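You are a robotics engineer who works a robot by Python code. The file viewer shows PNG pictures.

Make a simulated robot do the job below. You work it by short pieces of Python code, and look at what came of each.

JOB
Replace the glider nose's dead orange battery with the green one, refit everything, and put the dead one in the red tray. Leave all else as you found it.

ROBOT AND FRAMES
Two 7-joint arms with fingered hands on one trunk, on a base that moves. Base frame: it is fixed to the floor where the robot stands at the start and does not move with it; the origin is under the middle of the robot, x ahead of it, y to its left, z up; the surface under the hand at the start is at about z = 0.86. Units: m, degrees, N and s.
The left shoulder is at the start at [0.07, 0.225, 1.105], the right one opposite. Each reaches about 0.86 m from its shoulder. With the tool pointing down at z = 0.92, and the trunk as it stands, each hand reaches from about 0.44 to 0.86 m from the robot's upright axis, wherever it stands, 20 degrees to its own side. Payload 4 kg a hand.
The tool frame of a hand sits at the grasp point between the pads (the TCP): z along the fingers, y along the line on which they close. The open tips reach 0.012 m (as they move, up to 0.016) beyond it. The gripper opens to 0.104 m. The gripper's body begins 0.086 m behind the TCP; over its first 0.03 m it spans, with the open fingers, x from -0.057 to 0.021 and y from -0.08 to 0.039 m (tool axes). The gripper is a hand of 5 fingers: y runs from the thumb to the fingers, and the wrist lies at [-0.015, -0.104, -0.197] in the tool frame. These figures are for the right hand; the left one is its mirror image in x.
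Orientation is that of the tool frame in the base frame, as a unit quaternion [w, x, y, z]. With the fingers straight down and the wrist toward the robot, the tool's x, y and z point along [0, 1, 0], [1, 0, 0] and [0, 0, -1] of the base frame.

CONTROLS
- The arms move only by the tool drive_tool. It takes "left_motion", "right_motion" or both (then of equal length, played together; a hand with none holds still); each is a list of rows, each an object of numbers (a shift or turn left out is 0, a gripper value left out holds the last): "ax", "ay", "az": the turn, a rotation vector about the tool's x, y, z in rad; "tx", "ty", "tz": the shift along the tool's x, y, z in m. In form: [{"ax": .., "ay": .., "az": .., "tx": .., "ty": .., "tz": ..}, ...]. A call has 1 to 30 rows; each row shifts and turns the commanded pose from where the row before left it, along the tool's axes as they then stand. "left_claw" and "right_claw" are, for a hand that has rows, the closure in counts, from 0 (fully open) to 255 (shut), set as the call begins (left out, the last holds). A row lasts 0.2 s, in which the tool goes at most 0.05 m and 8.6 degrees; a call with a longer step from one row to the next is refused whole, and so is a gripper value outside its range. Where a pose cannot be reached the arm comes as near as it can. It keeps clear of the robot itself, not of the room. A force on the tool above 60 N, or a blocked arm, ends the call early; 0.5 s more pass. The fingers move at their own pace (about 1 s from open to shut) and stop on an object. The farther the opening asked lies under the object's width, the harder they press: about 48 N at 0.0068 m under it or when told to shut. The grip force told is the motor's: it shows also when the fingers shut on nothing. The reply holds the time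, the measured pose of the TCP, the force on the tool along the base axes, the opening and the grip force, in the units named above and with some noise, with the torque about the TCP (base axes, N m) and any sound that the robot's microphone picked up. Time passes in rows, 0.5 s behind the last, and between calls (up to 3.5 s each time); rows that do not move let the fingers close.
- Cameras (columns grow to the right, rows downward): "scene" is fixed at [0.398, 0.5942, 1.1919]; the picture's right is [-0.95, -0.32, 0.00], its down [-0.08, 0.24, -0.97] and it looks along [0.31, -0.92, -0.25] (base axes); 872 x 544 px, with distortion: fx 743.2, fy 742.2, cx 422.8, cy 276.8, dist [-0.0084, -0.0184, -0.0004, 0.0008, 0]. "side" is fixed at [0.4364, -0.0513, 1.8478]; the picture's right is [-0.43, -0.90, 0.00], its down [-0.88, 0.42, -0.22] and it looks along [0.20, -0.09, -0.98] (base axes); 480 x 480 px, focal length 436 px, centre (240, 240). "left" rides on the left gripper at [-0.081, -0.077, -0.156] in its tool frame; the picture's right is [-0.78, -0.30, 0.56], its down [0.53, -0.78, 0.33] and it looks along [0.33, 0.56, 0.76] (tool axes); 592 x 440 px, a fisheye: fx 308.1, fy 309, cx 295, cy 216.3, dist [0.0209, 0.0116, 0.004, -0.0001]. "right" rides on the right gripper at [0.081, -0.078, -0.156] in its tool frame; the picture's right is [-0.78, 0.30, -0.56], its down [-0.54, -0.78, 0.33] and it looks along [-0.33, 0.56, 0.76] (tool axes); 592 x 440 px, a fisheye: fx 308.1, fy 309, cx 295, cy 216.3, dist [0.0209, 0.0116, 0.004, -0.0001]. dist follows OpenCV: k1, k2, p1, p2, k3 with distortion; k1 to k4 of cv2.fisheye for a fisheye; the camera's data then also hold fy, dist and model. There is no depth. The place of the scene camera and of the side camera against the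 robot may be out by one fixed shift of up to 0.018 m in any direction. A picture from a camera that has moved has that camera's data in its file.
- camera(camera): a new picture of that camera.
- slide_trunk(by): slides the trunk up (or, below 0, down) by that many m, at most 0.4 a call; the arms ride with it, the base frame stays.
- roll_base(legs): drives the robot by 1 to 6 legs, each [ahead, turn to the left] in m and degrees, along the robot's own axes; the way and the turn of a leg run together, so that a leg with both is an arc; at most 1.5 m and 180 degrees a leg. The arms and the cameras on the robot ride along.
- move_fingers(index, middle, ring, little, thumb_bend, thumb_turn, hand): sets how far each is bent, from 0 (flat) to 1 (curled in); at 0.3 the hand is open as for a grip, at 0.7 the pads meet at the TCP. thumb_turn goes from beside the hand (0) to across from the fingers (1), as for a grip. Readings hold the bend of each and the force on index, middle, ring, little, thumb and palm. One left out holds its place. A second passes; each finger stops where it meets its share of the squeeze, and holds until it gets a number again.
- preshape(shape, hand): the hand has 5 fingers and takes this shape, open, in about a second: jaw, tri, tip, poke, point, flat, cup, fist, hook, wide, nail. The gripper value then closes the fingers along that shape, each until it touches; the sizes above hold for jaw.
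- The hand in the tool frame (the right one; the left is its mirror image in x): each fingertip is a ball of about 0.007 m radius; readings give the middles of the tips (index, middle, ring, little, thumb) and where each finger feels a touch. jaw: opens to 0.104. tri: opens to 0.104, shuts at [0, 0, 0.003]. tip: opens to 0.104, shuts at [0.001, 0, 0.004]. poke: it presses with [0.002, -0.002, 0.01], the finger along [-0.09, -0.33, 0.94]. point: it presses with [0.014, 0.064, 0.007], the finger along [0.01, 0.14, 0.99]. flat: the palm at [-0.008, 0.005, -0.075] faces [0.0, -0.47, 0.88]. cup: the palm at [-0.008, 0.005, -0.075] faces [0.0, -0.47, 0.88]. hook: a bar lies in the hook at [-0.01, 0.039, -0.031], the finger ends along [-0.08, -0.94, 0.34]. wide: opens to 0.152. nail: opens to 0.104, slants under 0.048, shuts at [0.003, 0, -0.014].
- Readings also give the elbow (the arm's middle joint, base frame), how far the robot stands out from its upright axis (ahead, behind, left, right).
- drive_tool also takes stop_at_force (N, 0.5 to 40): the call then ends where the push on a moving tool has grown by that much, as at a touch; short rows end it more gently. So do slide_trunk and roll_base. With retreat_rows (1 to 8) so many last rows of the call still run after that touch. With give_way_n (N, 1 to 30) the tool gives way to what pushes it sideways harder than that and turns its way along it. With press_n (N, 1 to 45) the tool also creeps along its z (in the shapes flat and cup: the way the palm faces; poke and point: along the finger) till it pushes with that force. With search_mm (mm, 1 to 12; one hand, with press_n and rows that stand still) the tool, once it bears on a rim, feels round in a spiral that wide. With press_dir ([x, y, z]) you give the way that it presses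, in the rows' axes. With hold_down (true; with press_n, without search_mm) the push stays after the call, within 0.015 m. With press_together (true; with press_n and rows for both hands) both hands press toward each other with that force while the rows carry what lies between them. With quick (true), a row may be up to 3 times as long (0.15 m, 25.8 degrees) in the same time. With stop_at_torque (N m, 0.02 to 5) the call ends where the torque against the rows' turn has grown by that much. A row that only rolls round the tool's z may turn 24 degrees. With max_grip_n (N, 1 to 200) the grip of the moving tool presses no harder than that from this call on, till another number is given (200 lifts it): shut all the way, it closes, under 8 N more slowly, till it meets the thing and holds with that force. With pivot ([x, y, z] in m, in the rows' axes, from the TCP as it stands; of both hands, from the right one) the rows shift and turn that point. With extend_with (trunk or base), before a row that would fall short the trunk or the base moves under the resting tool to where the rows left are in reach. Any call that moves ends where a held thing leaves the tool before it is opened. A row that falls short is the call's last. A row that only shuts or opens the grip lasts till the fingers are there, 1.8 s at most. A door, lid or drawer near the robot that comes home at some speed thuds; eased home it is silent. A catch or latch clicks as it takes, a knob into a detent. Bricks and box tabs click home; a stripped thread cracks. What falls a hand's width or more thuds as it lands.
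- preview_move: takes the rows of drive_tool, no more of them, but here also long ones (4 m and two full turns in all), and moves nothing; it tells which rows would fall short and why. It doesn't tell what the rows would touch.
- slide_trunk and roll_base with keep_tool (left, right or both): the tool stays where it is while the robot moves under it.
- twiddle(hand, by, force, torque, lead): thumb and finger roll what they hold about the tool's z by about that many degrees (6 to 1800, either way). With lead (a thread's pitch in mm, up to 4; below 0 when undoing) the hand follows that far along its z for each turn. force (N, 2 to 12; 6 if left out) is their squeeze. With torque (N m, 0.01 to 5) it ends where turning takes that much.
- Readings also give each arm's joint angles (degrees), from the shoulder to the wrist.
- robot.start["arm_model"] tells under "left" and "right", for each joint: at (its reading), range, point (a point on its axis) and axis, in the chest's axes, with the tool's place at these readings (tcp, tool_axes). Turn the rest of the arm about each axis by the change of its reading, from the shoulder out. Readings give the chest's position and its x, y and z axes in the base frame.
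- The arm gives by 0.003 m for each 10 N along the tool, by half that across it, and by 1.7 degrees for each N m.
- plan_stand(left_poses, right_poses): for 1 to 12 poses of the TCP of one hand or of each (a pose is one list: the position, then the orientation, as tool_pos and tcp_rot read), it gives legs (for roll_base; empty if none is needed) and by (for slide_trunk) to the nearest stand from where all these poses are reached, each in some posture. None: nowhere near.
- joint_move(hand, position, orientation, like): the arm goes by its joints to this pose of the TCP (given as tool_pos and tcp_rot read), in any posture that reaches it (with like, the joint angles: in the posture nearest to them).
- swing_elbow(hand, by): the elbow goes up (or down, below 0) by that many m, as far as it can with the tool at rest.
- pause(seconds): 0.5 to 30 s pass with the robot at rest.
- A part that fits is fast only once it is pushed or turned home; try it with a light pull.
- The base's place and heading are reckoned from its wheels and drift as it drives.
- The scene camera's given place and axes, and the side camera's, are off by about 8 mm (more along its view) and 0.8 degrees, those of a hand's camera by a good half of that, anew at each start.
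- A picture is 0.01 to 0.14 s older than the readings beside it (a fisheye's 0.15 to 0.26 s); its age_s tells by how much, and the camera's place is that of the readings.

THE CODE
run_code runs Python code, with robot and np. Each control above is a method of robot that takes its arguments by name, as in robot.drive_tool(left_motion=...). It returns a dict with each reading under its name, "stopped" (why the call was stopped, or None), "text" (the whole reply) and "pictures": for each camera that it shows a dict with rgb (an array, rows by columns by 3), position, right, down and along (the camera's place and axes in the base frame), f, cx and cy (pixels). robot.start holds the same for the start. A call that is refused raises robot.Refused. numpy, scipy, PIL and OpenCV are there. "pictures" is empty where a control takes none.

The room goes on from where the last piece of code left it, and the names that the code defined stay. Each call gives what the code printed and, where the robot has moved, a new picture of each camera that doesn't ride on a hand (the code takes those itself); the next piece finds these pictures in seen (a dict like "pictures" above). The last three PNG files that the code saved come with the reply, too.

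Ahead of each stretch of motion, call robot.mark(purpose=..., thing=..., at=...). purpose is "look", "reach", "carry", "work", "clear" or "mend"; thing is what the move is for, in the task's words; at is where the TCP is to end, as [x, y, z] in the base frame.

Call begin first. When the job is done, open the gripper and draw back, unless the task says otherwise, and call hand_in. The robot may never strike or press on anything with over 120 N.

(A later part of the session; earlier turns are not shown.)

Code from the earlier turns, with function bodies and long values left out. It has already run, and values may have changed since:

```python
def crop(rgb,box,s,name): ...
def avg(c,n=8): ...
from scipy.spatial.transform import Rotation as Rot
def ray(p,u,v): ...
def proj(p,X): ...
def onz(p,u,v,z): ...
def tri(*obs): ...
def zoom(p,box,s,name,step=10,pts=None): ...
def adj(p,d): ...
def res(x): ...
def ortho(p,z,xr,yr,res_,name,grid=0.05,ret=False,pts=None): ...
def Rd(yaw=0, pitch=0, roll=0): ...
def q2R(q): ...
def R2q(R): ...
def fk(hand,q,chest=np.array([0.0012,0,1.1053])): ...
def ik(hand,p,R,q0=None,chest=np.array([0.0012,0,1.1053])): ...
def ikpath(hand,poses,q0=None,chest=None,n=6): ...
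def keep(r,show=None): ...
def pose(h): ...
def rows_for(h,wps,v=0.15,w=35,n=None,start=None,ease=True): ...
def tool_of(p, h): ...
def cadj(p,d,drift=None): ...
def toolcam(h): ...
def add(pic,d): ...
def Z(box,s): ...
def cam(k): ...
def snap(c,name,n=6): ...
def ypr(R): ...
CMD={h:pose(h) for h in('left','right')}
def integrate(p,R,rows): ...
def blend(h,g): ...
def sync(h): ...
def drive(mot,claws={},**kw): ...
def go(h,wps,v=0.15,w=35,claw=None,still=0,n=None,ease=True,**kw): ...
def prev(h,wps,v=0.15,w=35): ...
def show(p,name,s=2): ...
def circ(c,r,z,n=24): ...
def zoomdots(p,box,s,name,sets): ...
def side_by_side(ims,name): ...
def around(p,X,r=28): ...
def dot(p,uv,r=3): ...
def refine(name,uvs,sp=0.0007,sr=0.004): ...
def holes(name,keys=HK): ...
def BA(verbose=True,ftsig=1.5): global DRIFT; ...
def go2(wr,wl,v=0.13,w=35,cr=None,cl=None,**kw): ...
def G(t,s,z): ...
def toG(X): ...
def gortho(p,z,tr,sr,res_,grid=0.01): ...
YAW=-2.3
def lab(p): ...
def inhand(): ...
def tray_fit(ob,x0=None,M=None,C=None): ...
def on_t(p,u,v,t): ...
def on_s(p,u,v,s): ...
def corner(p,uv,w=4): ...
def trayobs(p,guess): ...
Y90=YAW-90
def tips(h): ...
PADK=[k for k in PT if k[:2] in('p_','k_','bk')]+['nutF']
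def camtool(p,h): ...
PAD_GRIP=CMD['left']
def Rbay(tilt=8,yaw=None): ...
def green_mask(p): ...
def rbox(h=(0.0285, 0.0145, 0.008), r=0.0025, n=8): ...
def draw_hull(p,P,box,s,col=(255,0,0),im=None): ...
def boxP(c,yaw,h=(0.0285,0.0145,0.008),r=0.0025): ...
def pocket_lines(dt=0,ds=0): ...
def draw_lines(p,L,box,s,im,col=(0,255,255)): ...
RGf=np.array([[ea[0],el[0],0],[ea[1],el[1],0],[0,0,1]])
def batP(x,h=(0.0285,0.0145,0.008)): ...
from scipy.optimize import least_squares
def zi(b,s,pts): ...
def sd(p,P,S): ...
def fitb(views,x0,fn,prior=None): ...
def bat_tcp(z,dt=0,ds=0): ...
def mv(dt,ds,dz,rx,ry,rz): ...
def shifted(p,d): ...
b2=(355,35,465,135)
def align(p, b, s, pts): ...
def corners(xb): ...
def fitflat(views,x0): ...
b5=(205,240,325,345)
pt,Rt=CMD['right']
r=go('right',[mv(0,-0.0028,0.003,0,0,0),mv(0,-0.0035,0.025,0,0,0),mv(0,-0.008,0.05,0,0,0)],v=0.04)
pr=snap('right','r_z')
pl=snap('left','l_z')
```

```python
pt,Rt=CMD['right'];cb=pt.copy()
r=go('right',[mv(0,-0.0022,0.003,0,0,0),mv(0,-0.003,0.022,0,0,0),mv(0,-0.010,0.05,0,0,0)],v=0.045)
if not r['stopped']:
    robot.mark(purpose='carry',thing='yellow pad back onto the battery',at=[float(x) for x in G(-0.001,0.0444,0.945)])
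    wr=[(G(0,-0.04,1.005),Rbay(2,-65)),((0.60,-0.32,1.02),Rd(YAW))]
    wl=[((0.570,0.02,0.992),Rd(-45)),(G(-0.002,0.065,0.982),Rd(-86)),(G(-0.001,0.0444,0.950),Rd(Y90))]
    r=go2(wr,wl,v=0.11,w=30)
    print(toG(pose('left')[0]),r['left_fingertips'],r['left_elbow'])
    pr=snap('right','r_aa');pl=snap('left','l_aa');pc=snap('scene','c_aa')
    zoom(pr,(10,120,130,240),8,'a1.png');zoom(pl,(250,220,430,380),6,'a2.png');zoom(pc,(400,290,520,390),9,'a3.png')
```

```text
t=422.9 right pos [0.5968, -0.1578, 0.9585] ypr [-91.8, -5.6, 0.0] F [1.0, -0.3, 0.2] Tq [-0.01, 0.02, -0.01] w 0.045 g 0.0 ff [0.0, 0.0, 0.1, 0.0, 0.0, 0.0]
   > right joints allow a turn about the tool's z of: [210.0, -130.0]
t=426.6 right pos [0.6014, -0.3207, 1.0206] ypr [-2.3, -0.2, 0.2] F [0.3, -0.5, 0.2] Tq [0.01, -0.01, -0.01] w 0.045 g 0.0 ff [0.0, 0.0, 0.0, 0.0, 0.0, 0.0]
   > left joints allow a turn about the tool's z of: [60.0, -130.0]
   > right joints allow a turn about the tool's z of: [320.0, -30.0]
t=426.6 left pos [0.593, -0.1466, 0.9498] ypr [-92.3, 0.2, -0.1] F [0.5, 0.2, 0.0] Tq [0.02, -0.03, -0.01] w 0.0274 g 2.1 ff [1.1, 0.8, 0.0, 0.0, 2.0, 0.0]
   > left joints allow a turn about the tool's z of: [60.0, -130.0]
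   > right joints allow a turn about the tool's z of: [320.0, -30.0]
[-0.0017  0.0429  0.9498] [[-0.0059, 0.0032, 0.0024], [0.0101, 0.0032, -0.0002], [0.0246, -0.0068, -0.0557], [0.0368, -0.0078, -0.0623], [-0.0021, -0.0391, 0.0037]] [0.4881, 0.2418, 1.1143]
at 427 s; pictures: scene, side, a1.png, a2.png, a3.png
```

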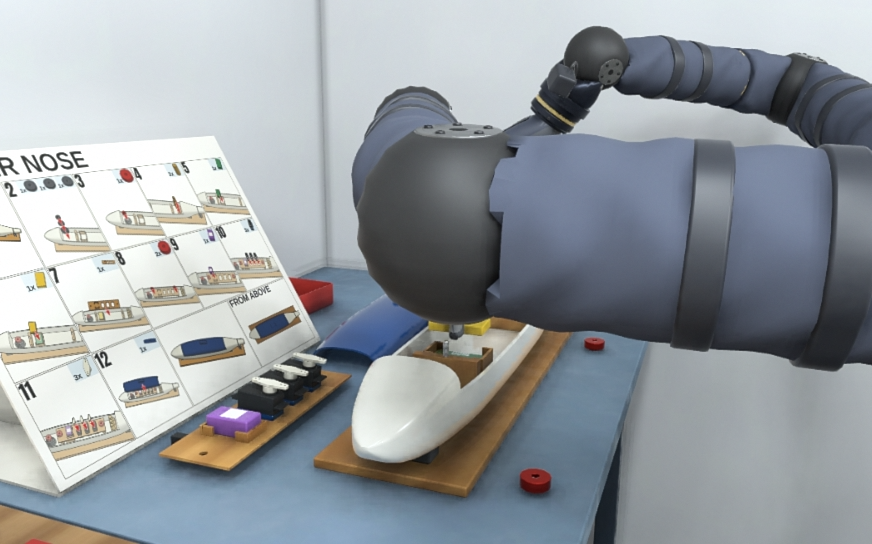

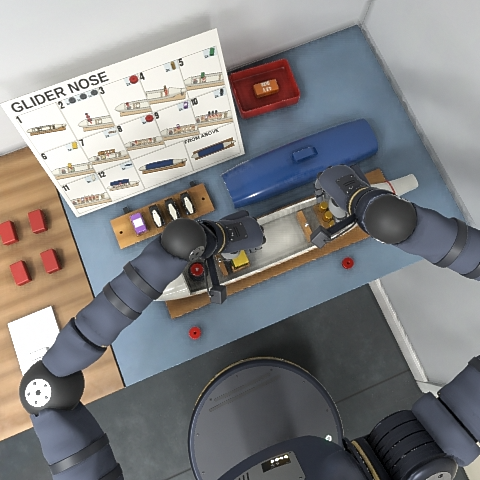

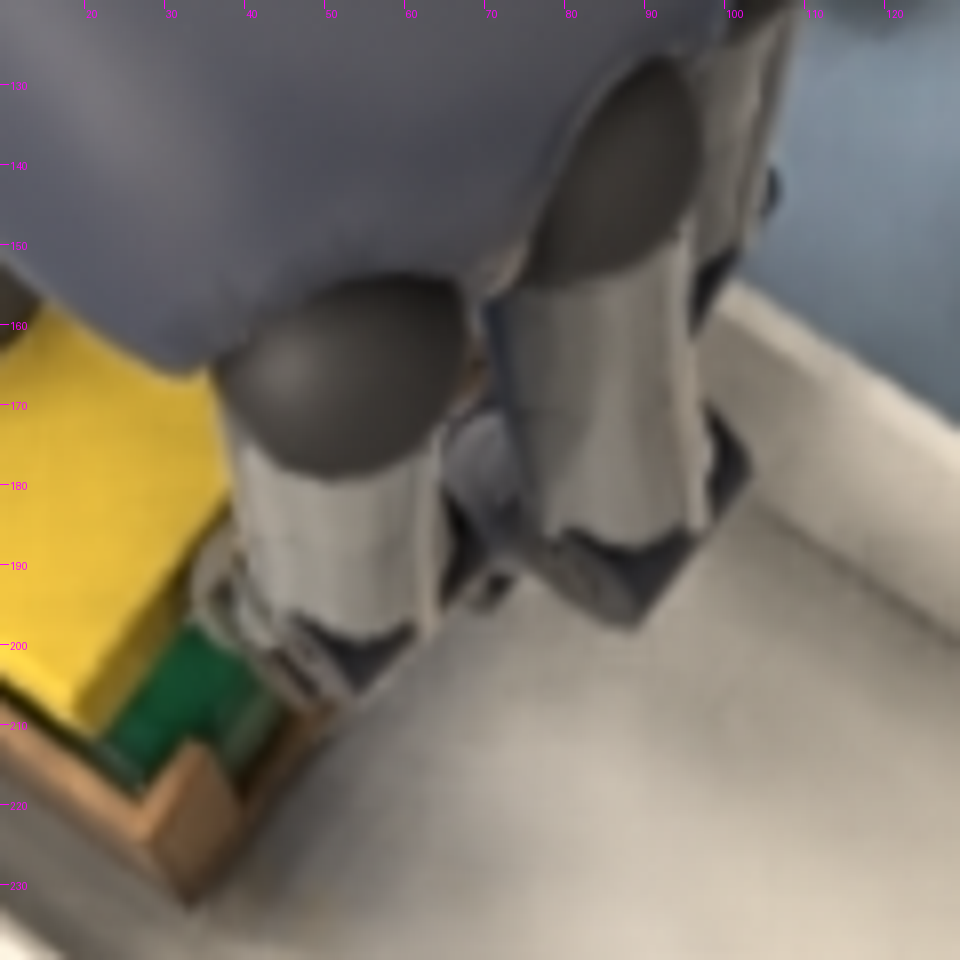

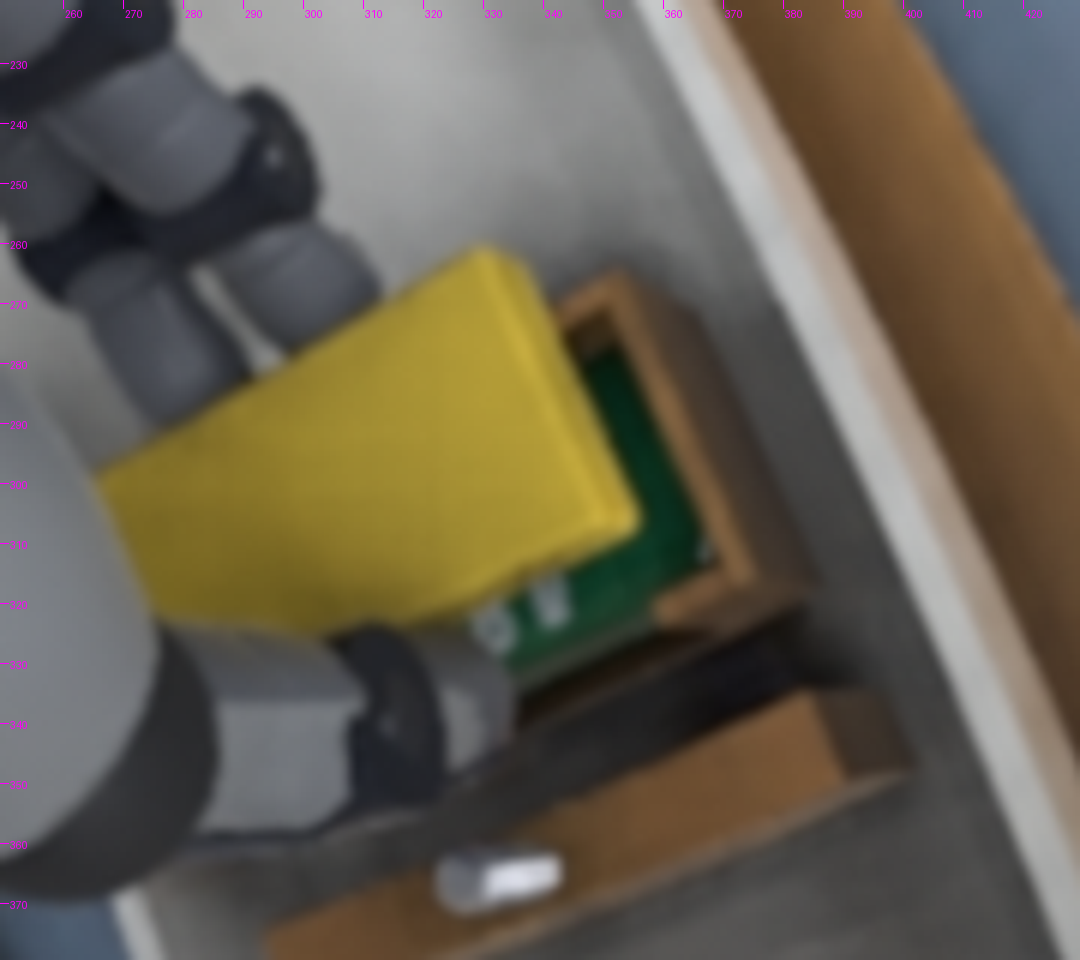

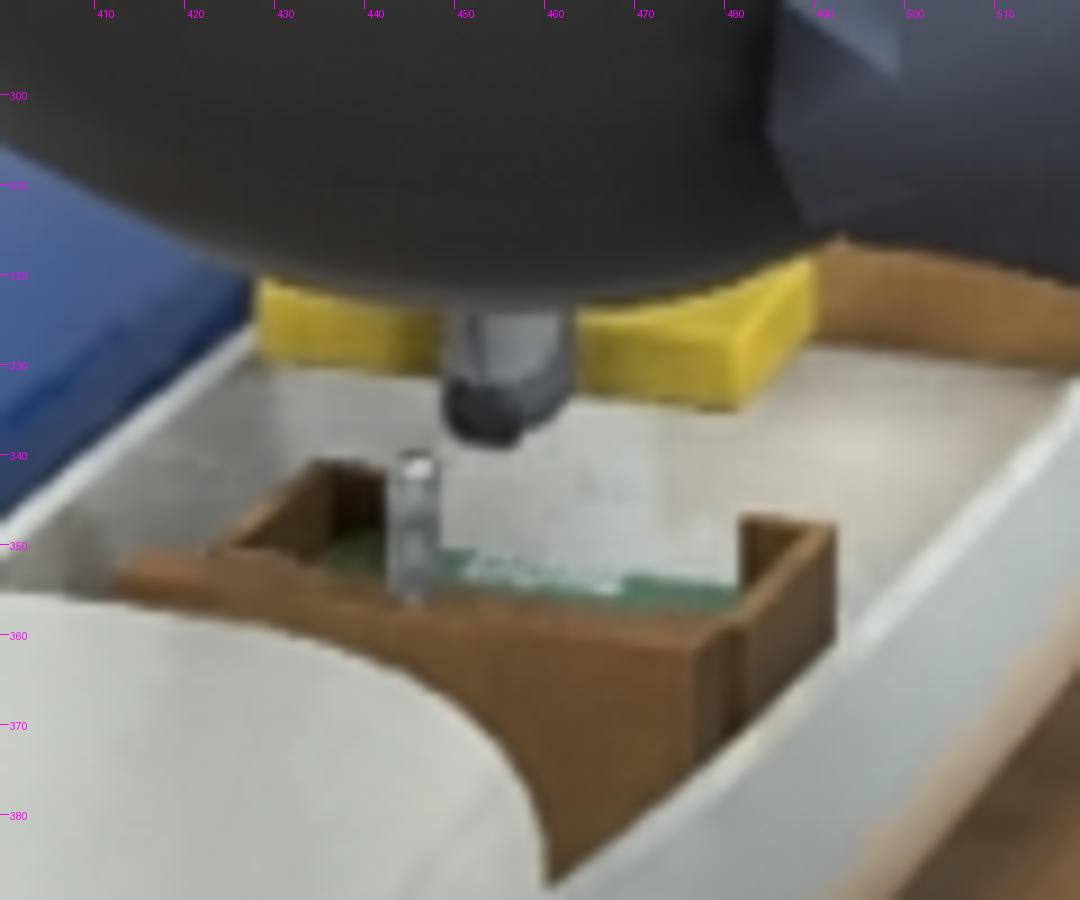

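```python
pla,pra,pca=cam('l_aa'),cam('r_aa'),cam('c_aa')
PK={'rn_o':(-0.0327,0.0443),'rn_i':(-0.0295,0.0472),'fn_i':(-0.0295,0.0788),'fn_o':(-0.0327,0.0818),'rf_o':(0.0323,0.0443),'ff_o':(0.0323,0.0818),'rf_i':(0.0291,0.0472),'ff_i':(0.0291,0.0788)}
def align2(p,b,s,d):
    e=np.array([zi(b,s,[q])[0]-proj(p,np.array([G(*PK[k],0.919)]))[0] for k,q in d.items()]);print('px',np.round(e,1).tolist())
    q=dict(p);q['cx']=p['cx']+e[:,0].mean();q['cy']=p['cy']+e[:,1].mean();return q
bl=(250,220,430,380);bc=(400,290,520,390);br=(10,120,130,240)
pla2=align2(pla,bl,6,{'rn_o':(618,266),'rn_i':(608,308),'fn_i':(720,568),'fn_o':(752,590)})
pca2=align2(pca,bc,9,{'rn_o':(836,522),'rf_o':(315,460)})
pra2=align2(pra,br,8,{'rn_o':(143,845),'rn_i':(140,800)})
SL=zi(bl,6,[(100,478),(250,382),(385,297),(475,245),(490,243),(525,268),(580,385),(638,510),(633,532),(540,575),(450,613)])
SC=zi(bc,9,[(255,290),(256,350),(300,366),(430,378),(590,398),(735,410),(775,378),(815,338),(815,270)])
SR=zi(br,8,[(5,678),(50,708),(90,737),(140,690),(185,632),(10,345),(40,310)])
def padP(x,h): return G(*x[:3])+rbox(h,0.001)@(RGf@Rot.from_rotvec(np.radians(x[3:6])).as_matrix()).T
for h in [(0.027,0.014,0.004),(0.028,0.0145,0.004),(0.0275,0.0145,0.0045),(0.028,0.0145,0.0045),(0.027,0.0145,0.004),(0.0265,0.014,0.0045),(0.028,0.015,0.004)]:
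    x,e=fitb([(pla2,SL,1),(pca2,SC,1),(pra2,SR,0.7)],np.array([0,0.062,0.946,0,0,0]),lambda x:padP(x,h));print(h,np.round(x[:3],4),np.round(x[3:],1),round(e,2))
print(toG(pose('left')[0]),toG(CMD['left'][0]))
```

```text
px [[-2.4, 1.8], [-1.7, 2.7], [-2.0, 2.8], [-3.0, 4.5]]
px [[-0.6, -0.1], [-0.0, 0.6]]
px [[0.9, -5.0], [0.9, -5.3]]
(0.027, 0.014, 0.004) [-0.0036  0.0617  0.9456] [-2.4 -1.2  0.7] 1.2
(0.028, 0.0145, 0.004) [-0.0028  0.0617  0.9455] [-1.3 -0.6  0.8] 0.8
(0.0275, 0.0145, 0.0045) [-0.0031  0.0617  0.9454] [ 0.4 -0.4  0.9] 0.93
(0.028, 0.0145, 0.0045) [-0.0027  0.0617  0.9455] [ 0.5 -0.3  0.9] 0.79
(0.027, 0.0145, 0.004) [-0.0036  0.0617  0.9455] [-1.3 -0.9  0.8] 1.1
(0.0265, 0.014, 0.0045) [-0.0039  0.0616  0.9455] [-0.7 -0.8  0.5] 1.34
(0.028, 0.015, 0.004) [-0.0027  0.0618  0.9454] [ 0.1 -0.4  1.1] 0.73
[-0.0017  0.0429  0.9498] [-0.0012  0.0439  0.9499]
at 427 s; pictures: none, as the robot has not moved
```

```python
pt,Rt=CMD['left'];cb=G(-0.0027,0.0617,0.9455)+(pt-pose('left')[0])
r=go('left',[mv(0.002,0.001,-0.010,0,0,-0.8),mv(0.002,0.001,-0.0195,0,0,-0.8)],v=0.025)
print(toG(pose('left')[0]),toG(CMD['left'][0]))
pr=snap('right','r_ab');pl=snap('left','l_ab');pc=snap('scene','c_ab')
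br=(0,150,90,240);bl=(260,235,390,345);bc=(410,310,510,380)
zoom(pr,br,10,'a1.png');zoom(pl,bl,9,'a2.png');zoom(pc,bc,11,'a3.png')
```

```text
t=427.8 left pos [0.5955, -0.1442, 0.9304] ypr [-92.9, 0.1, -0.2] F [0.5, -0.6, 0.2] Tq [-0.02, 0.01, 0.01] w 0.0274 g 1.8 ff [1.1, 1.0, 0.0, 0.0, 1.9, 0.0]
   > left joints allow a turn about the tool's z of: [60.0, -140.0]
[7.000e-04 4.540e-02 9.304e-01] [6.000e-04 4.500e-02 9.304e-01]
at 428 s; pictures: scene, side, a1.png, a2.png, a3.png
```

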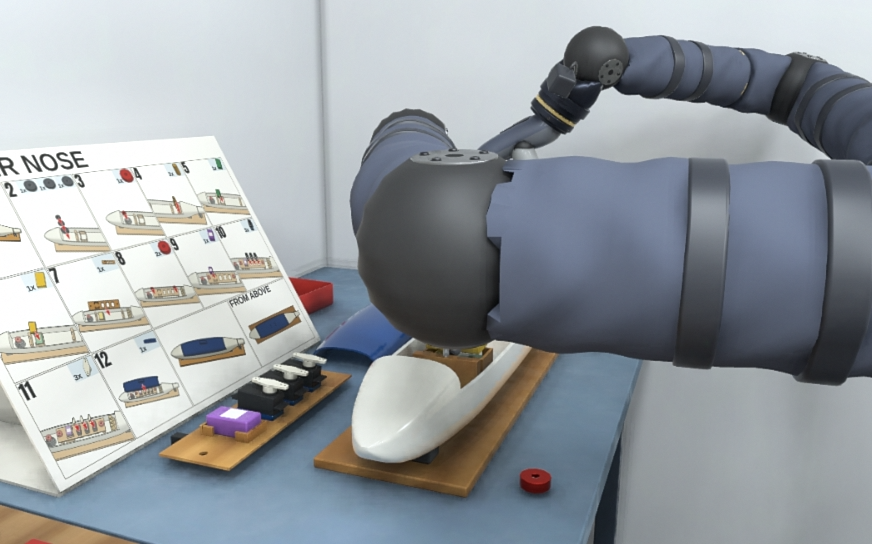

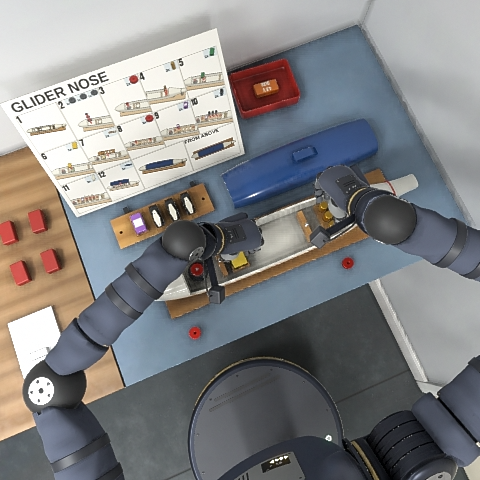

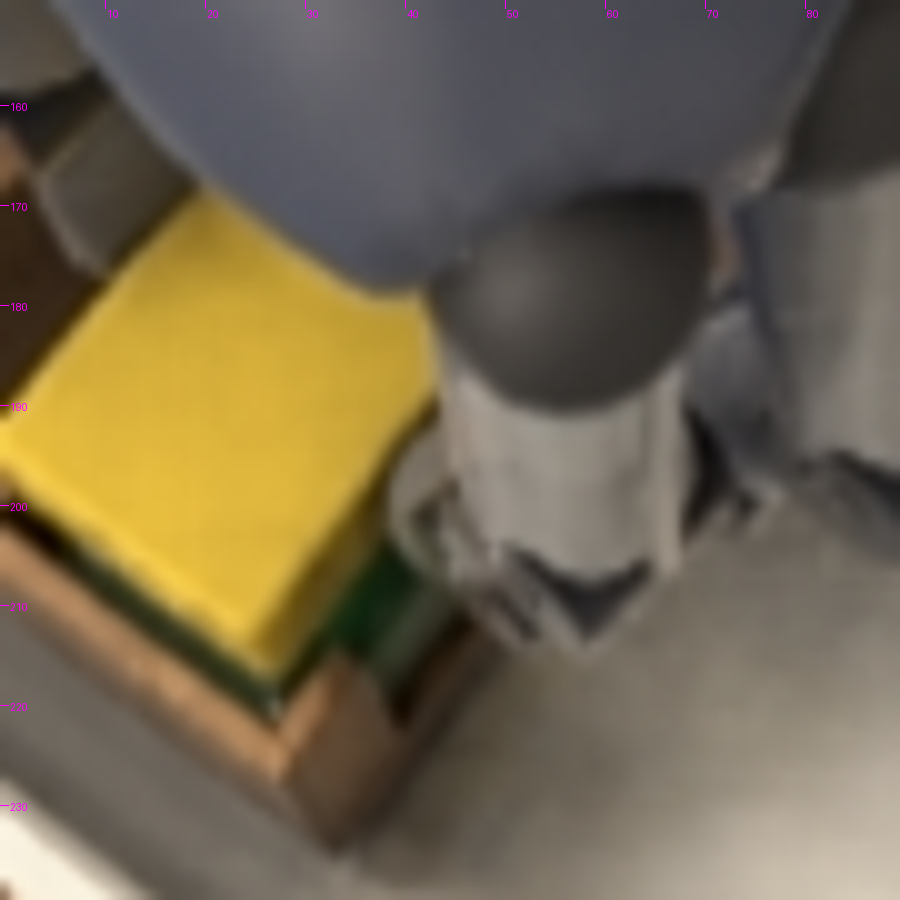

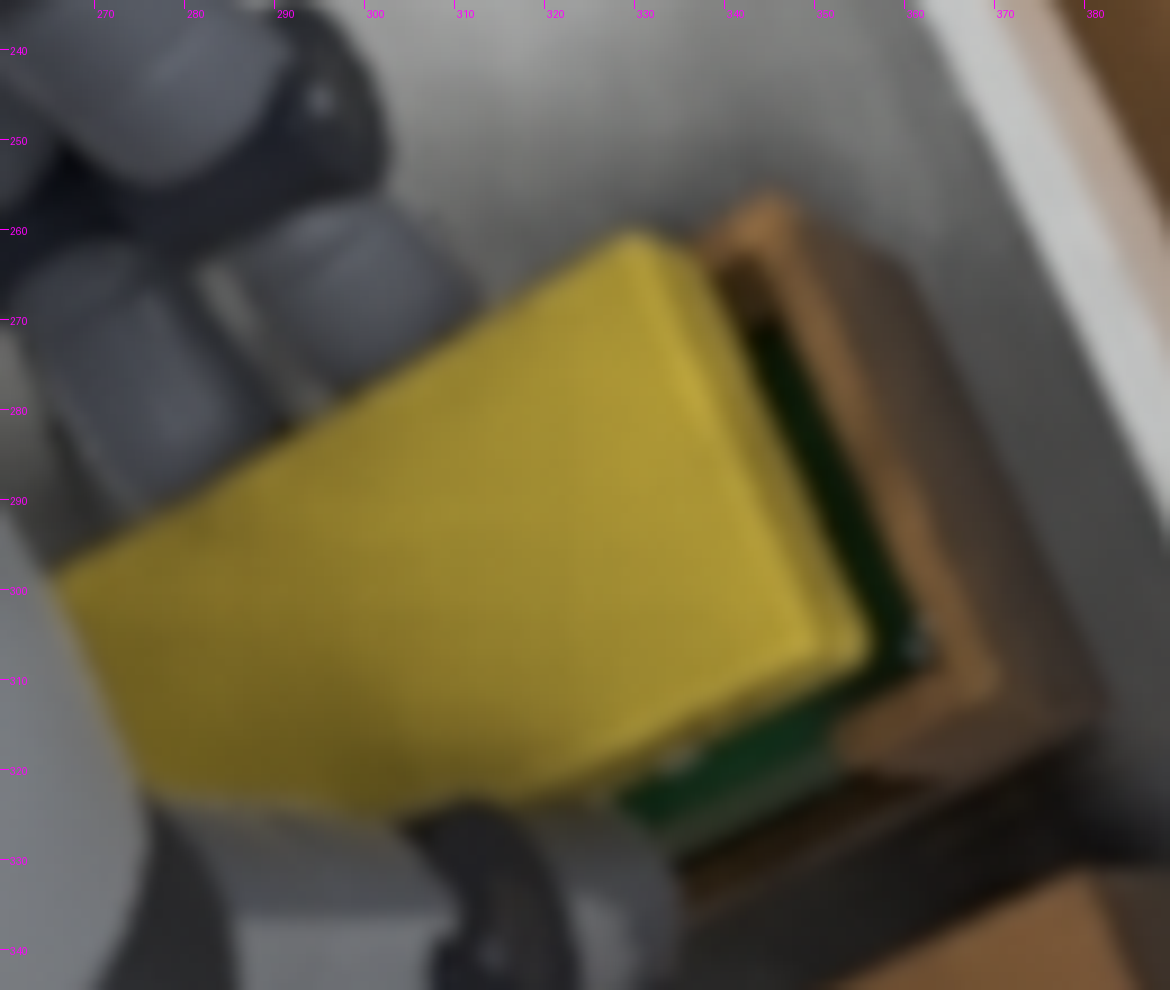

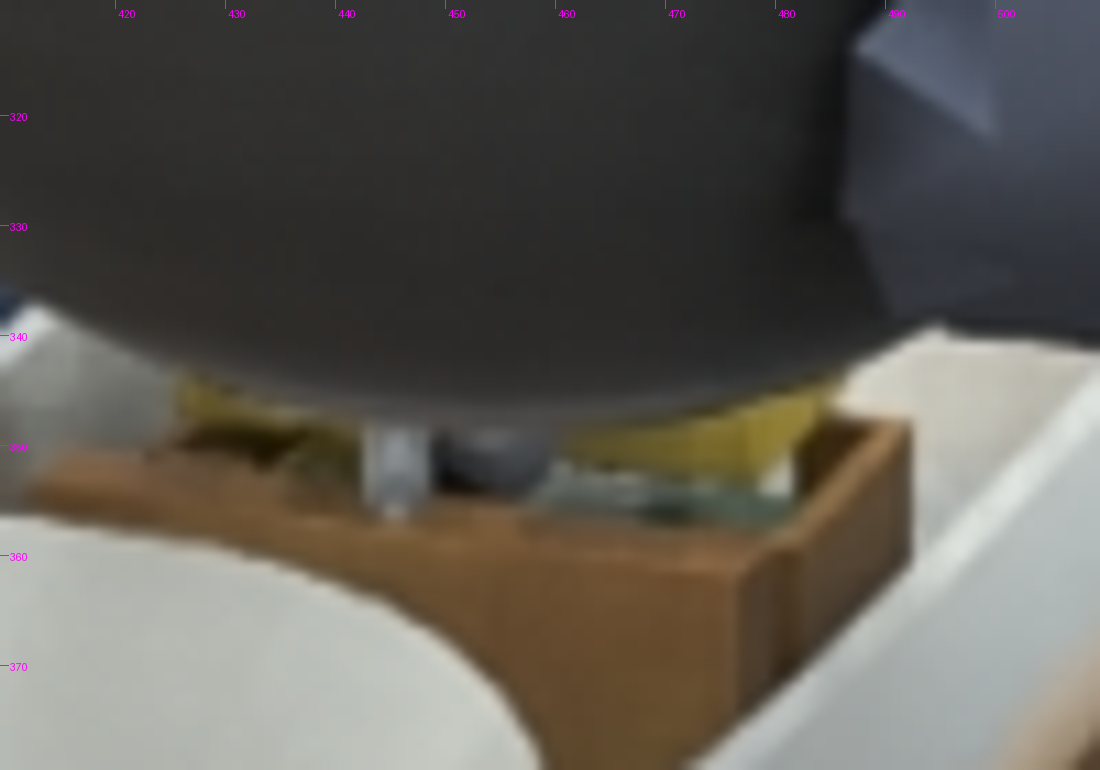

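```python
plb,prb,pcb=cam('l_ab'),cam('r_ab'),cam('c_ab')
plb2=align2(plb,bl,9,{'rn_o':(780,188),'rn_i':(752,255),'fn_i':(940,665),'fn_o':(1003,695)})
pcb2=align2(pcb,bc,11,{'rn_o':(912,420)})
prb2=align2(prb,br,10,{'rn_o':(278,782),'rn_i':(275,725)})
SL=zi(bl,9,[(55,575),(280,432),(470,318),(620,232),(640,229),(690,262),(780,430),(872,632),(865,662),(740,725),(620,785)])
SC=zi(bc,11,[(174,385),(176,412),(260,428),(350,442),(600,470),(750,482),(800,445),(835,400)])
SR=zi(br,10,[(5,470),(120,565),(255,672),(270,680),(330,610),(380,545),(8,405),(100,295),(190,195)])
for h in [(0.027,0.014,0.004),(0.028,0.0145,0.004),(0.028,0.0145,0.0045),(0.028,0.015,0.004),(0.0285,0.015,0.004)]:
    x,e=fitb([(plb2,SL,1),(pcb2,SC,1),(prb2,SR,0.7)],np.array([0,0.062,0.926,0,0,0]),lambda x:padP(x,h));print(h,np.round(x[:3],4),np.round(x[3:],1),round(e,2))
h=(0.028,0.0145,0.004);x,e=fitb([(plb2,SL,1),(pcb2,SC,1),(prb2,SR,0.7)],np.array([0,0.062,0.926,0,0,0]),lambda x:padP(x,h))
draw_lines(plb2,pocket_lines(),bl,9,draw_hull(plb2,padP(x,h),bl,9)).save('a1.png')
draw_lines(pcb2,pocket_lines(),bc,11,draw_hull(pcb2,padP(x,h),bc,11)).save('a2.png')
draw_lines(prb2,pocket_lines(),br,10,draw_hull(prb2,padP(x,h),br,10)).save('a3.png')
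```

```text
px [[1.2, 4.0], [0.6, 4.7], [0.6, 3.4], [0.7, 4.7]]
px [[-0.6, 0.1]]
px [[0.6, -2.5], [0.7, -3.0]]
(0.027, 0.014, 0.004) [-5.000e-04  6.190e-02  9.274e-01] [-7.2  0.9 -1. ] 0.96
(0.028, 0.0145, 0.004) [2.000e-04 6.200e-02 9.275e-01] [-7.5  1.1 -0.8] 0.61
(0.028, 0.0145, 0.0045) [4.000e-04 6.210e-02 9.277e-01] [-6.4  1.  -0.6] 0.53
(0.028, 0.015, 0.004) [3.000e-04 6.210e-02 9.275e-01] [-7.1  0.9 -0.4] 0.49
(0.0285, 0.015, 0.004) [6.000e-04 6.210e-02 9.276e-01] [-7.5  1.1 -0.5] 0.43
at 428 s; pictures: a1.png, a2.png, a3.png
```

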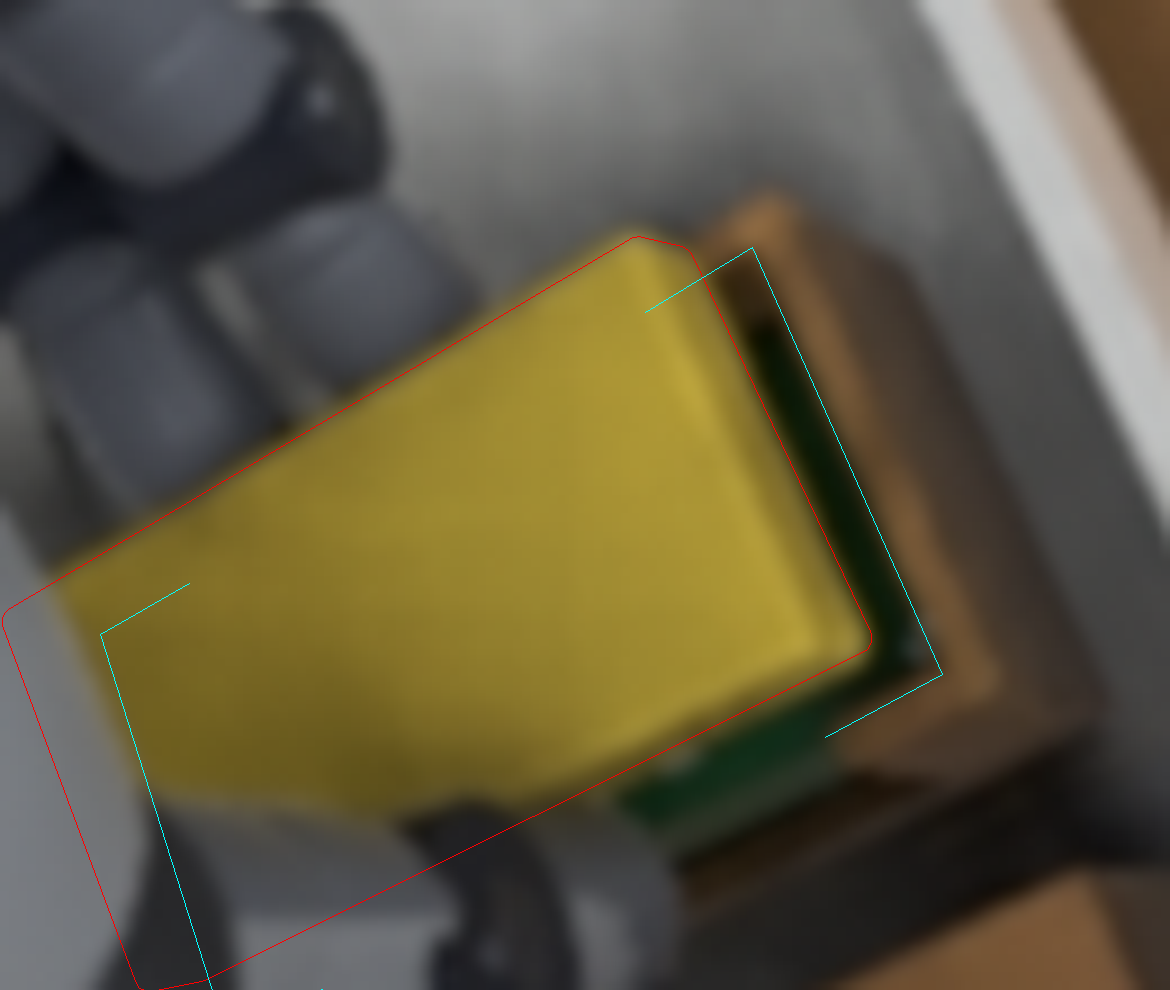

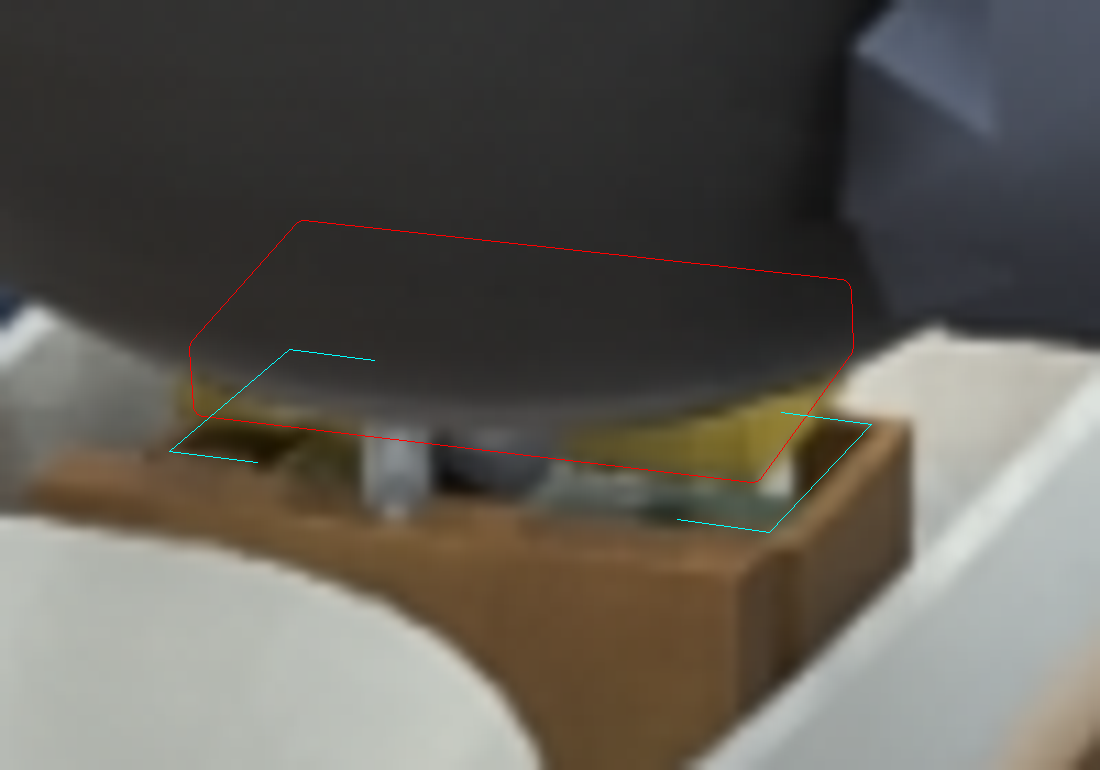

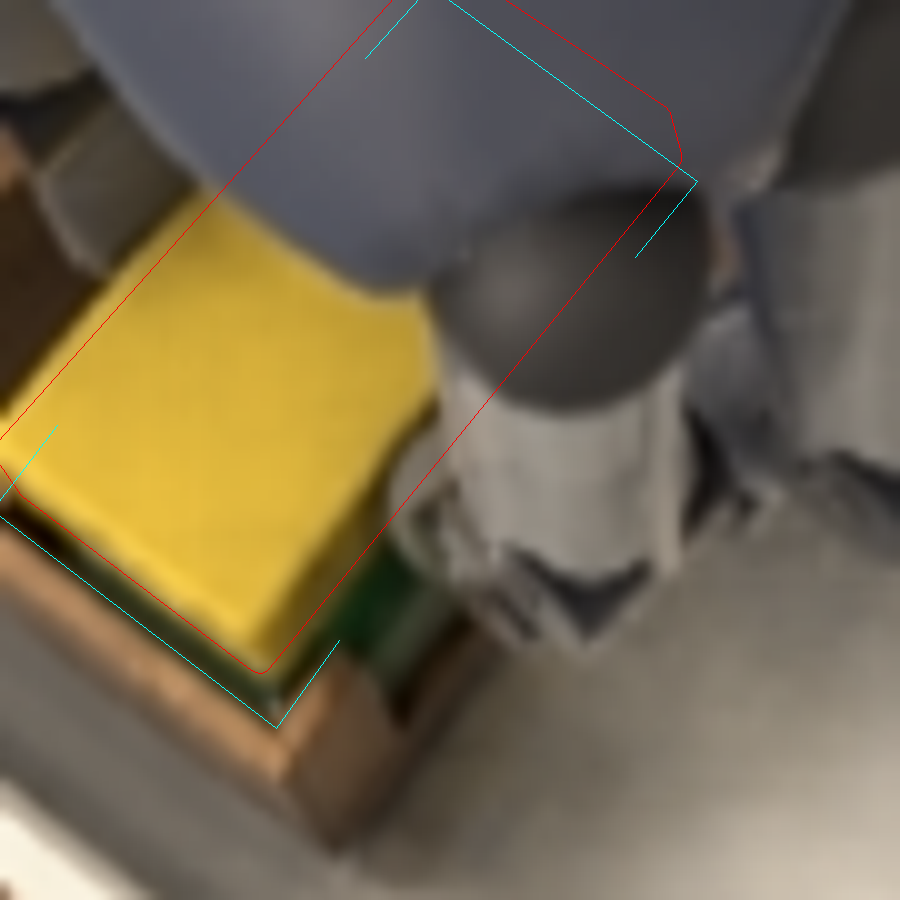

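```python
def fit4(views,x0,fn):
    f=lambda y:np.concatenate([w*sd(p,fn(np.array([y[0]/1000,y[1]/1000,y[2]/1000,x0[3],x0[4],y[3]])),S) for p,S,w in views])
    s=least_squares(f,[x0[0]*1000,x0[1]*1000,x0[2]*1000,x0[5]],jac=lambda y:np.stack([(f(y+0.1*e)-f(y-0.1*e))/0.2 for e in np.eye(4)],1))
    return np.round(s.x,2),round(np.std(s.fun),2)
for h in [(0.0285,0.015,0.004),(0.0285,0.015,0.005),(0.028,0.0145,0.005)]:
  for rx in(0,-3):
    print(h,rx,fit4([(plb2,SL,1),(pcb2,SC,1),(prb2,SR,0.7)],np.array([0,0.062,0.926,rx,0,0]),lambda x:padP(x,h)))
```

```text
(0.0285, 0.015, 0.004) 0 (array([ 1.0200e+00,  6.1820e+01,  9.2667e+02, -1.3000e-01]), np.float64(0.72))
(0.0285, 0.015, 0.004) -3 (array([9.2000e-01, 6.2000e+01, 9.2714e+02, 4.0000e-02]), np.float64(0.56))
(0.0285, 0.015, 0.005) 0 (array([1.1300e+00, 6.2070e+01, 9.2721e+02, 1.9000e-01]), np.float64(0.46))
(0.0285, 0.015, 0.005) -3 (array([1.0200e+00, 6.2230e+01, 9.2766e+02, 3.1000e-01]), np.float64(0.38))
(0.028, 0.0145, 0.005) 0 (array([ 6.3000e-01,  6.1960e+01,  9.2721e+02, -1.9000e-01]), np.float64(0.56))
(0.028, 0.0145, 0.005) -3 (array([ 5.500e-01,  6.211e+01,  9.276e+02, -2.600e-01]), np.float64(0.49))
at 428 s; pictures: none, as the robot has not moved
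```

```python
pt,Rt=CMD['left'];cb=G(0.001,0.0621,0.9273)+(pt-pose('left')[0])
r=go('left',[mv(-0.0011,0.0008,-0.0015,0.8,0,0),mv(-0.0011,0.0008,-0.006,0.8,0,0)],v=0.008,stop_at_force=2)
print(toG(pose('left')[0]),toG(CMD['left'][0]),r['left_fingertips'])
pr=snap('right','r_ac');pl=snap('left','l_ac')
zoom(pr,br,10,'a1.png');zoom(pl,bl,9,'a2.png')
```

```text
t=429.5 left pos [0.5946, -0.1425, 0.9243] ypr [-92.9, -0.6, 0.1] F [0.6, -0.2, -0.1] Tq [0.0, -0.01, 0.01] w 0.0274 g 1.3 ff [1.1, 0.8, 0.0, 0.0, 2.0, 0.0]
   > left joints allow a turn about the tool's z of: [60.0, -140.0]
[-2.000e-04  4.700e-02  9.243e-01] [-4.000e-04  4.620e-02  9.242e-01] [[-0.0059, 0.0032, 0.0024], [0.0101, 0.0032, -0.0002], [0.0246, -0.0068, -0.0557], [0.0368, -0.0078, -0.0623], [-0.0021, -0.0391, 0.0037]]
at 430 s; pictures: scene, side, a1.png, a2.png
```

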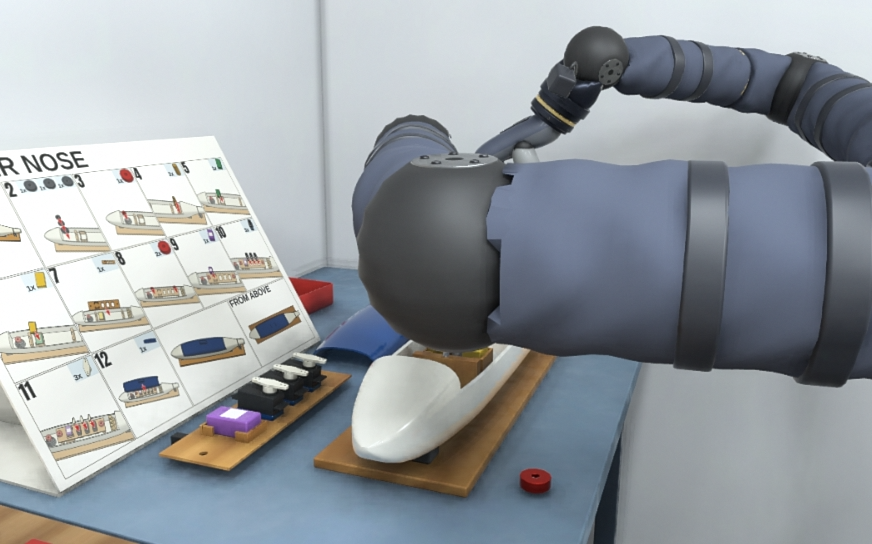

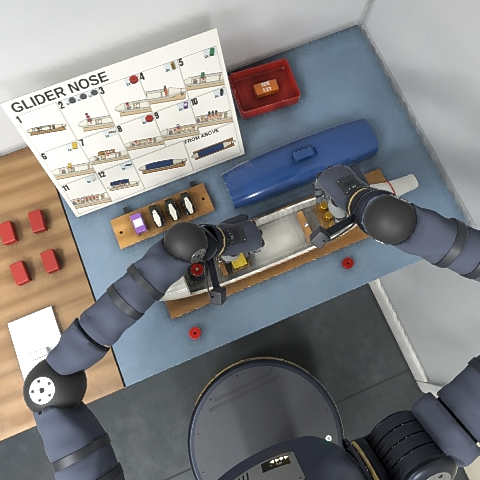

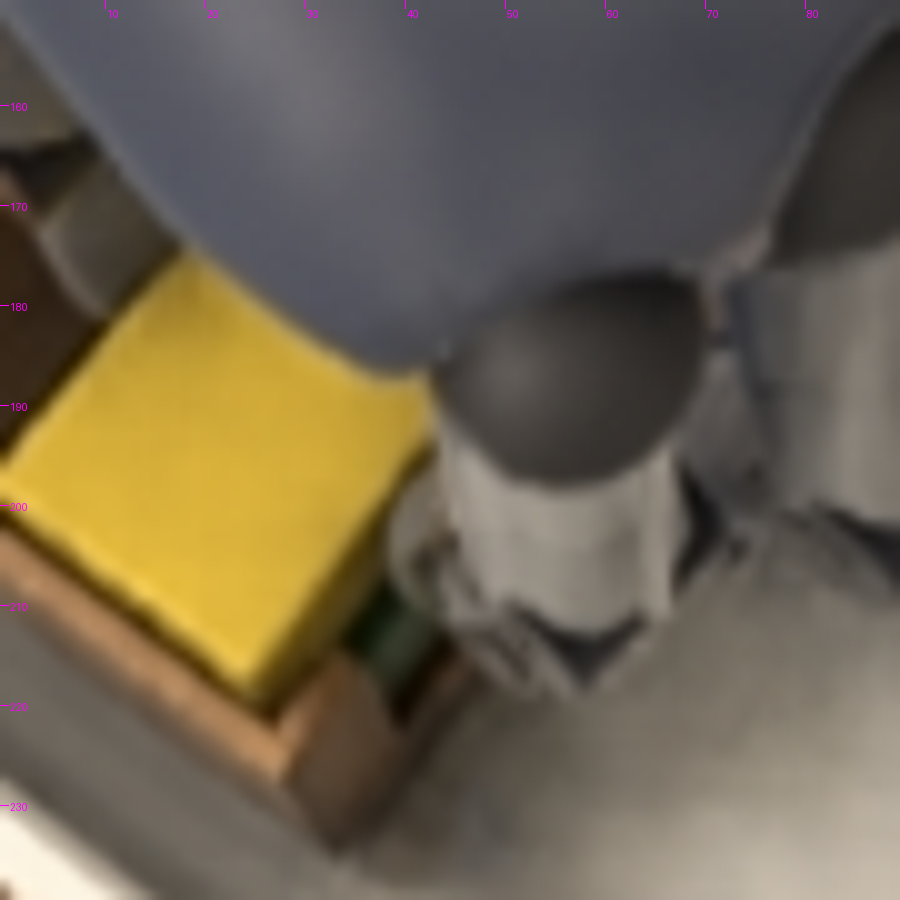

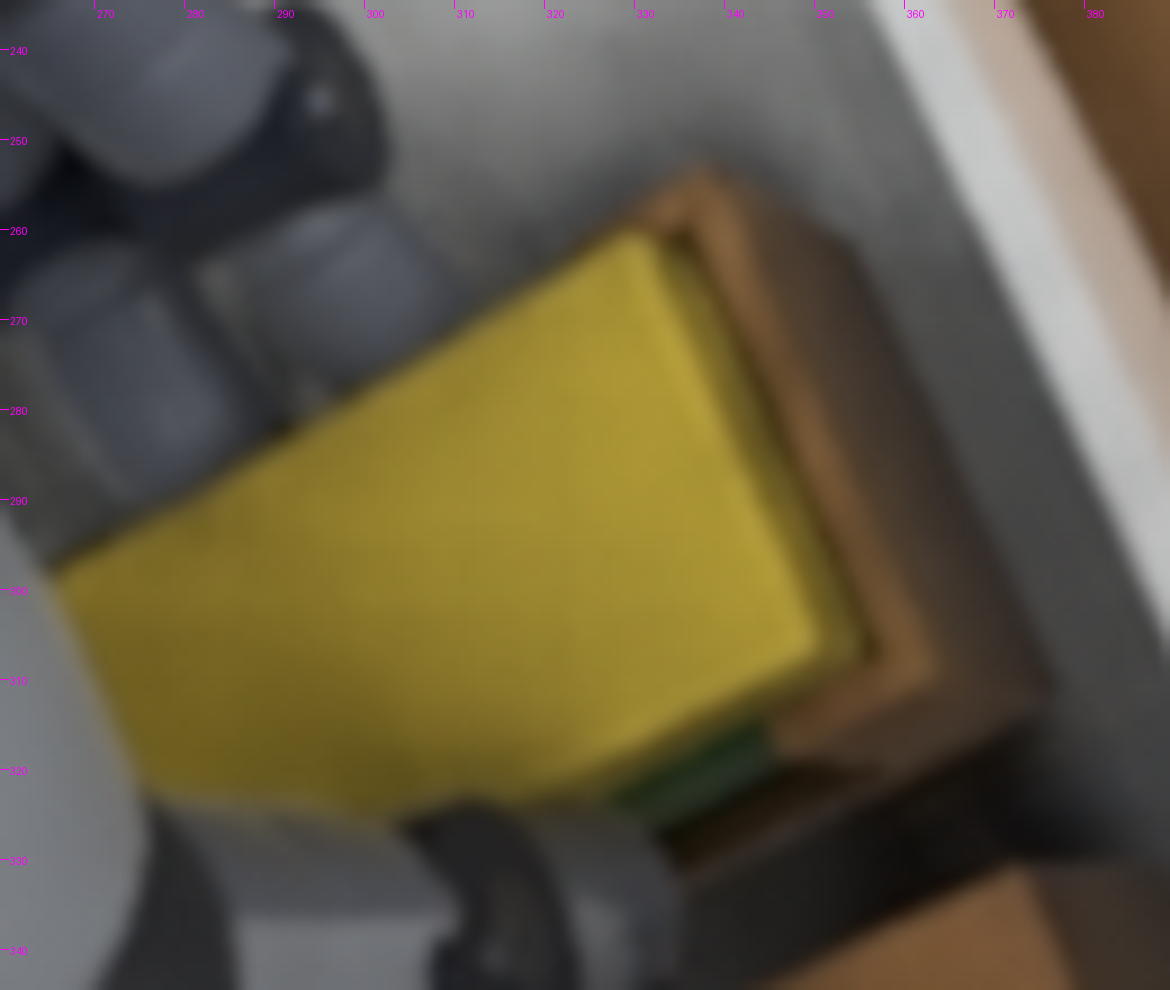

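```python
pt,Rt=CMD['left'];cb=pt.copy()
r=go('left',[mv(0,0,-0.0048,0,0,0)],v=0.008,stop_at_force=1.8)
print(toG(pose('left')[0]))
robot.mark(purpose='clear',thing='yellow pad in the pocket',at=[float(x) for x in G(0,0.04,0.97)])
r=keep(robot.move_fingers(hand='left',index=0.66,middle=0.66,thumb_bend=0.46),'left');print(r['left_fingertips'])
pr=snap('right','r_ad');pl=snap('left','l_ad')
zoom(pr,br,10,'a1.png');zoom(pl,bl,9,'a2.png')
```

```text
t=430.8 left pos [0.5939, -0.1433, 0.9195] ypr [-92.9, -0.6, 0.1] F [-0.5, 0.0, 0.5] Tq [0.03, 0.02, -0.03] w 0.0274 g 2.3 ff [1.1, 0.9, 0.0, 0.1, 2.2, 0.0]
   > left joints allow a turn about the tool's z of: [60.0, -140.0]
[-9.000e-04  4.620e-02  9.195e-01]
t=432.1 left pos [0.5929, -0.1469, 0.9196] ypr [-92.9, -0.6, 0.1] F [-0.8, -3.6, 0.1] Tq [0.1, 0.01, 0.04] w 0.0362 g 3.1 ff [0.0, 0.0, 0.0, 0.0, 5.4, 0.0]
[[-0.0063, 0.0099, 0.0026], [0.0105, 0.0094, 0.003], [0.0246, -0.0068, -0.0557], [0.0368, -0.0078, -0.0623], [-0.0019, -0.041, 0.0028]]
at 432 s; pictures: scene, side, a1.png, a2.png
```

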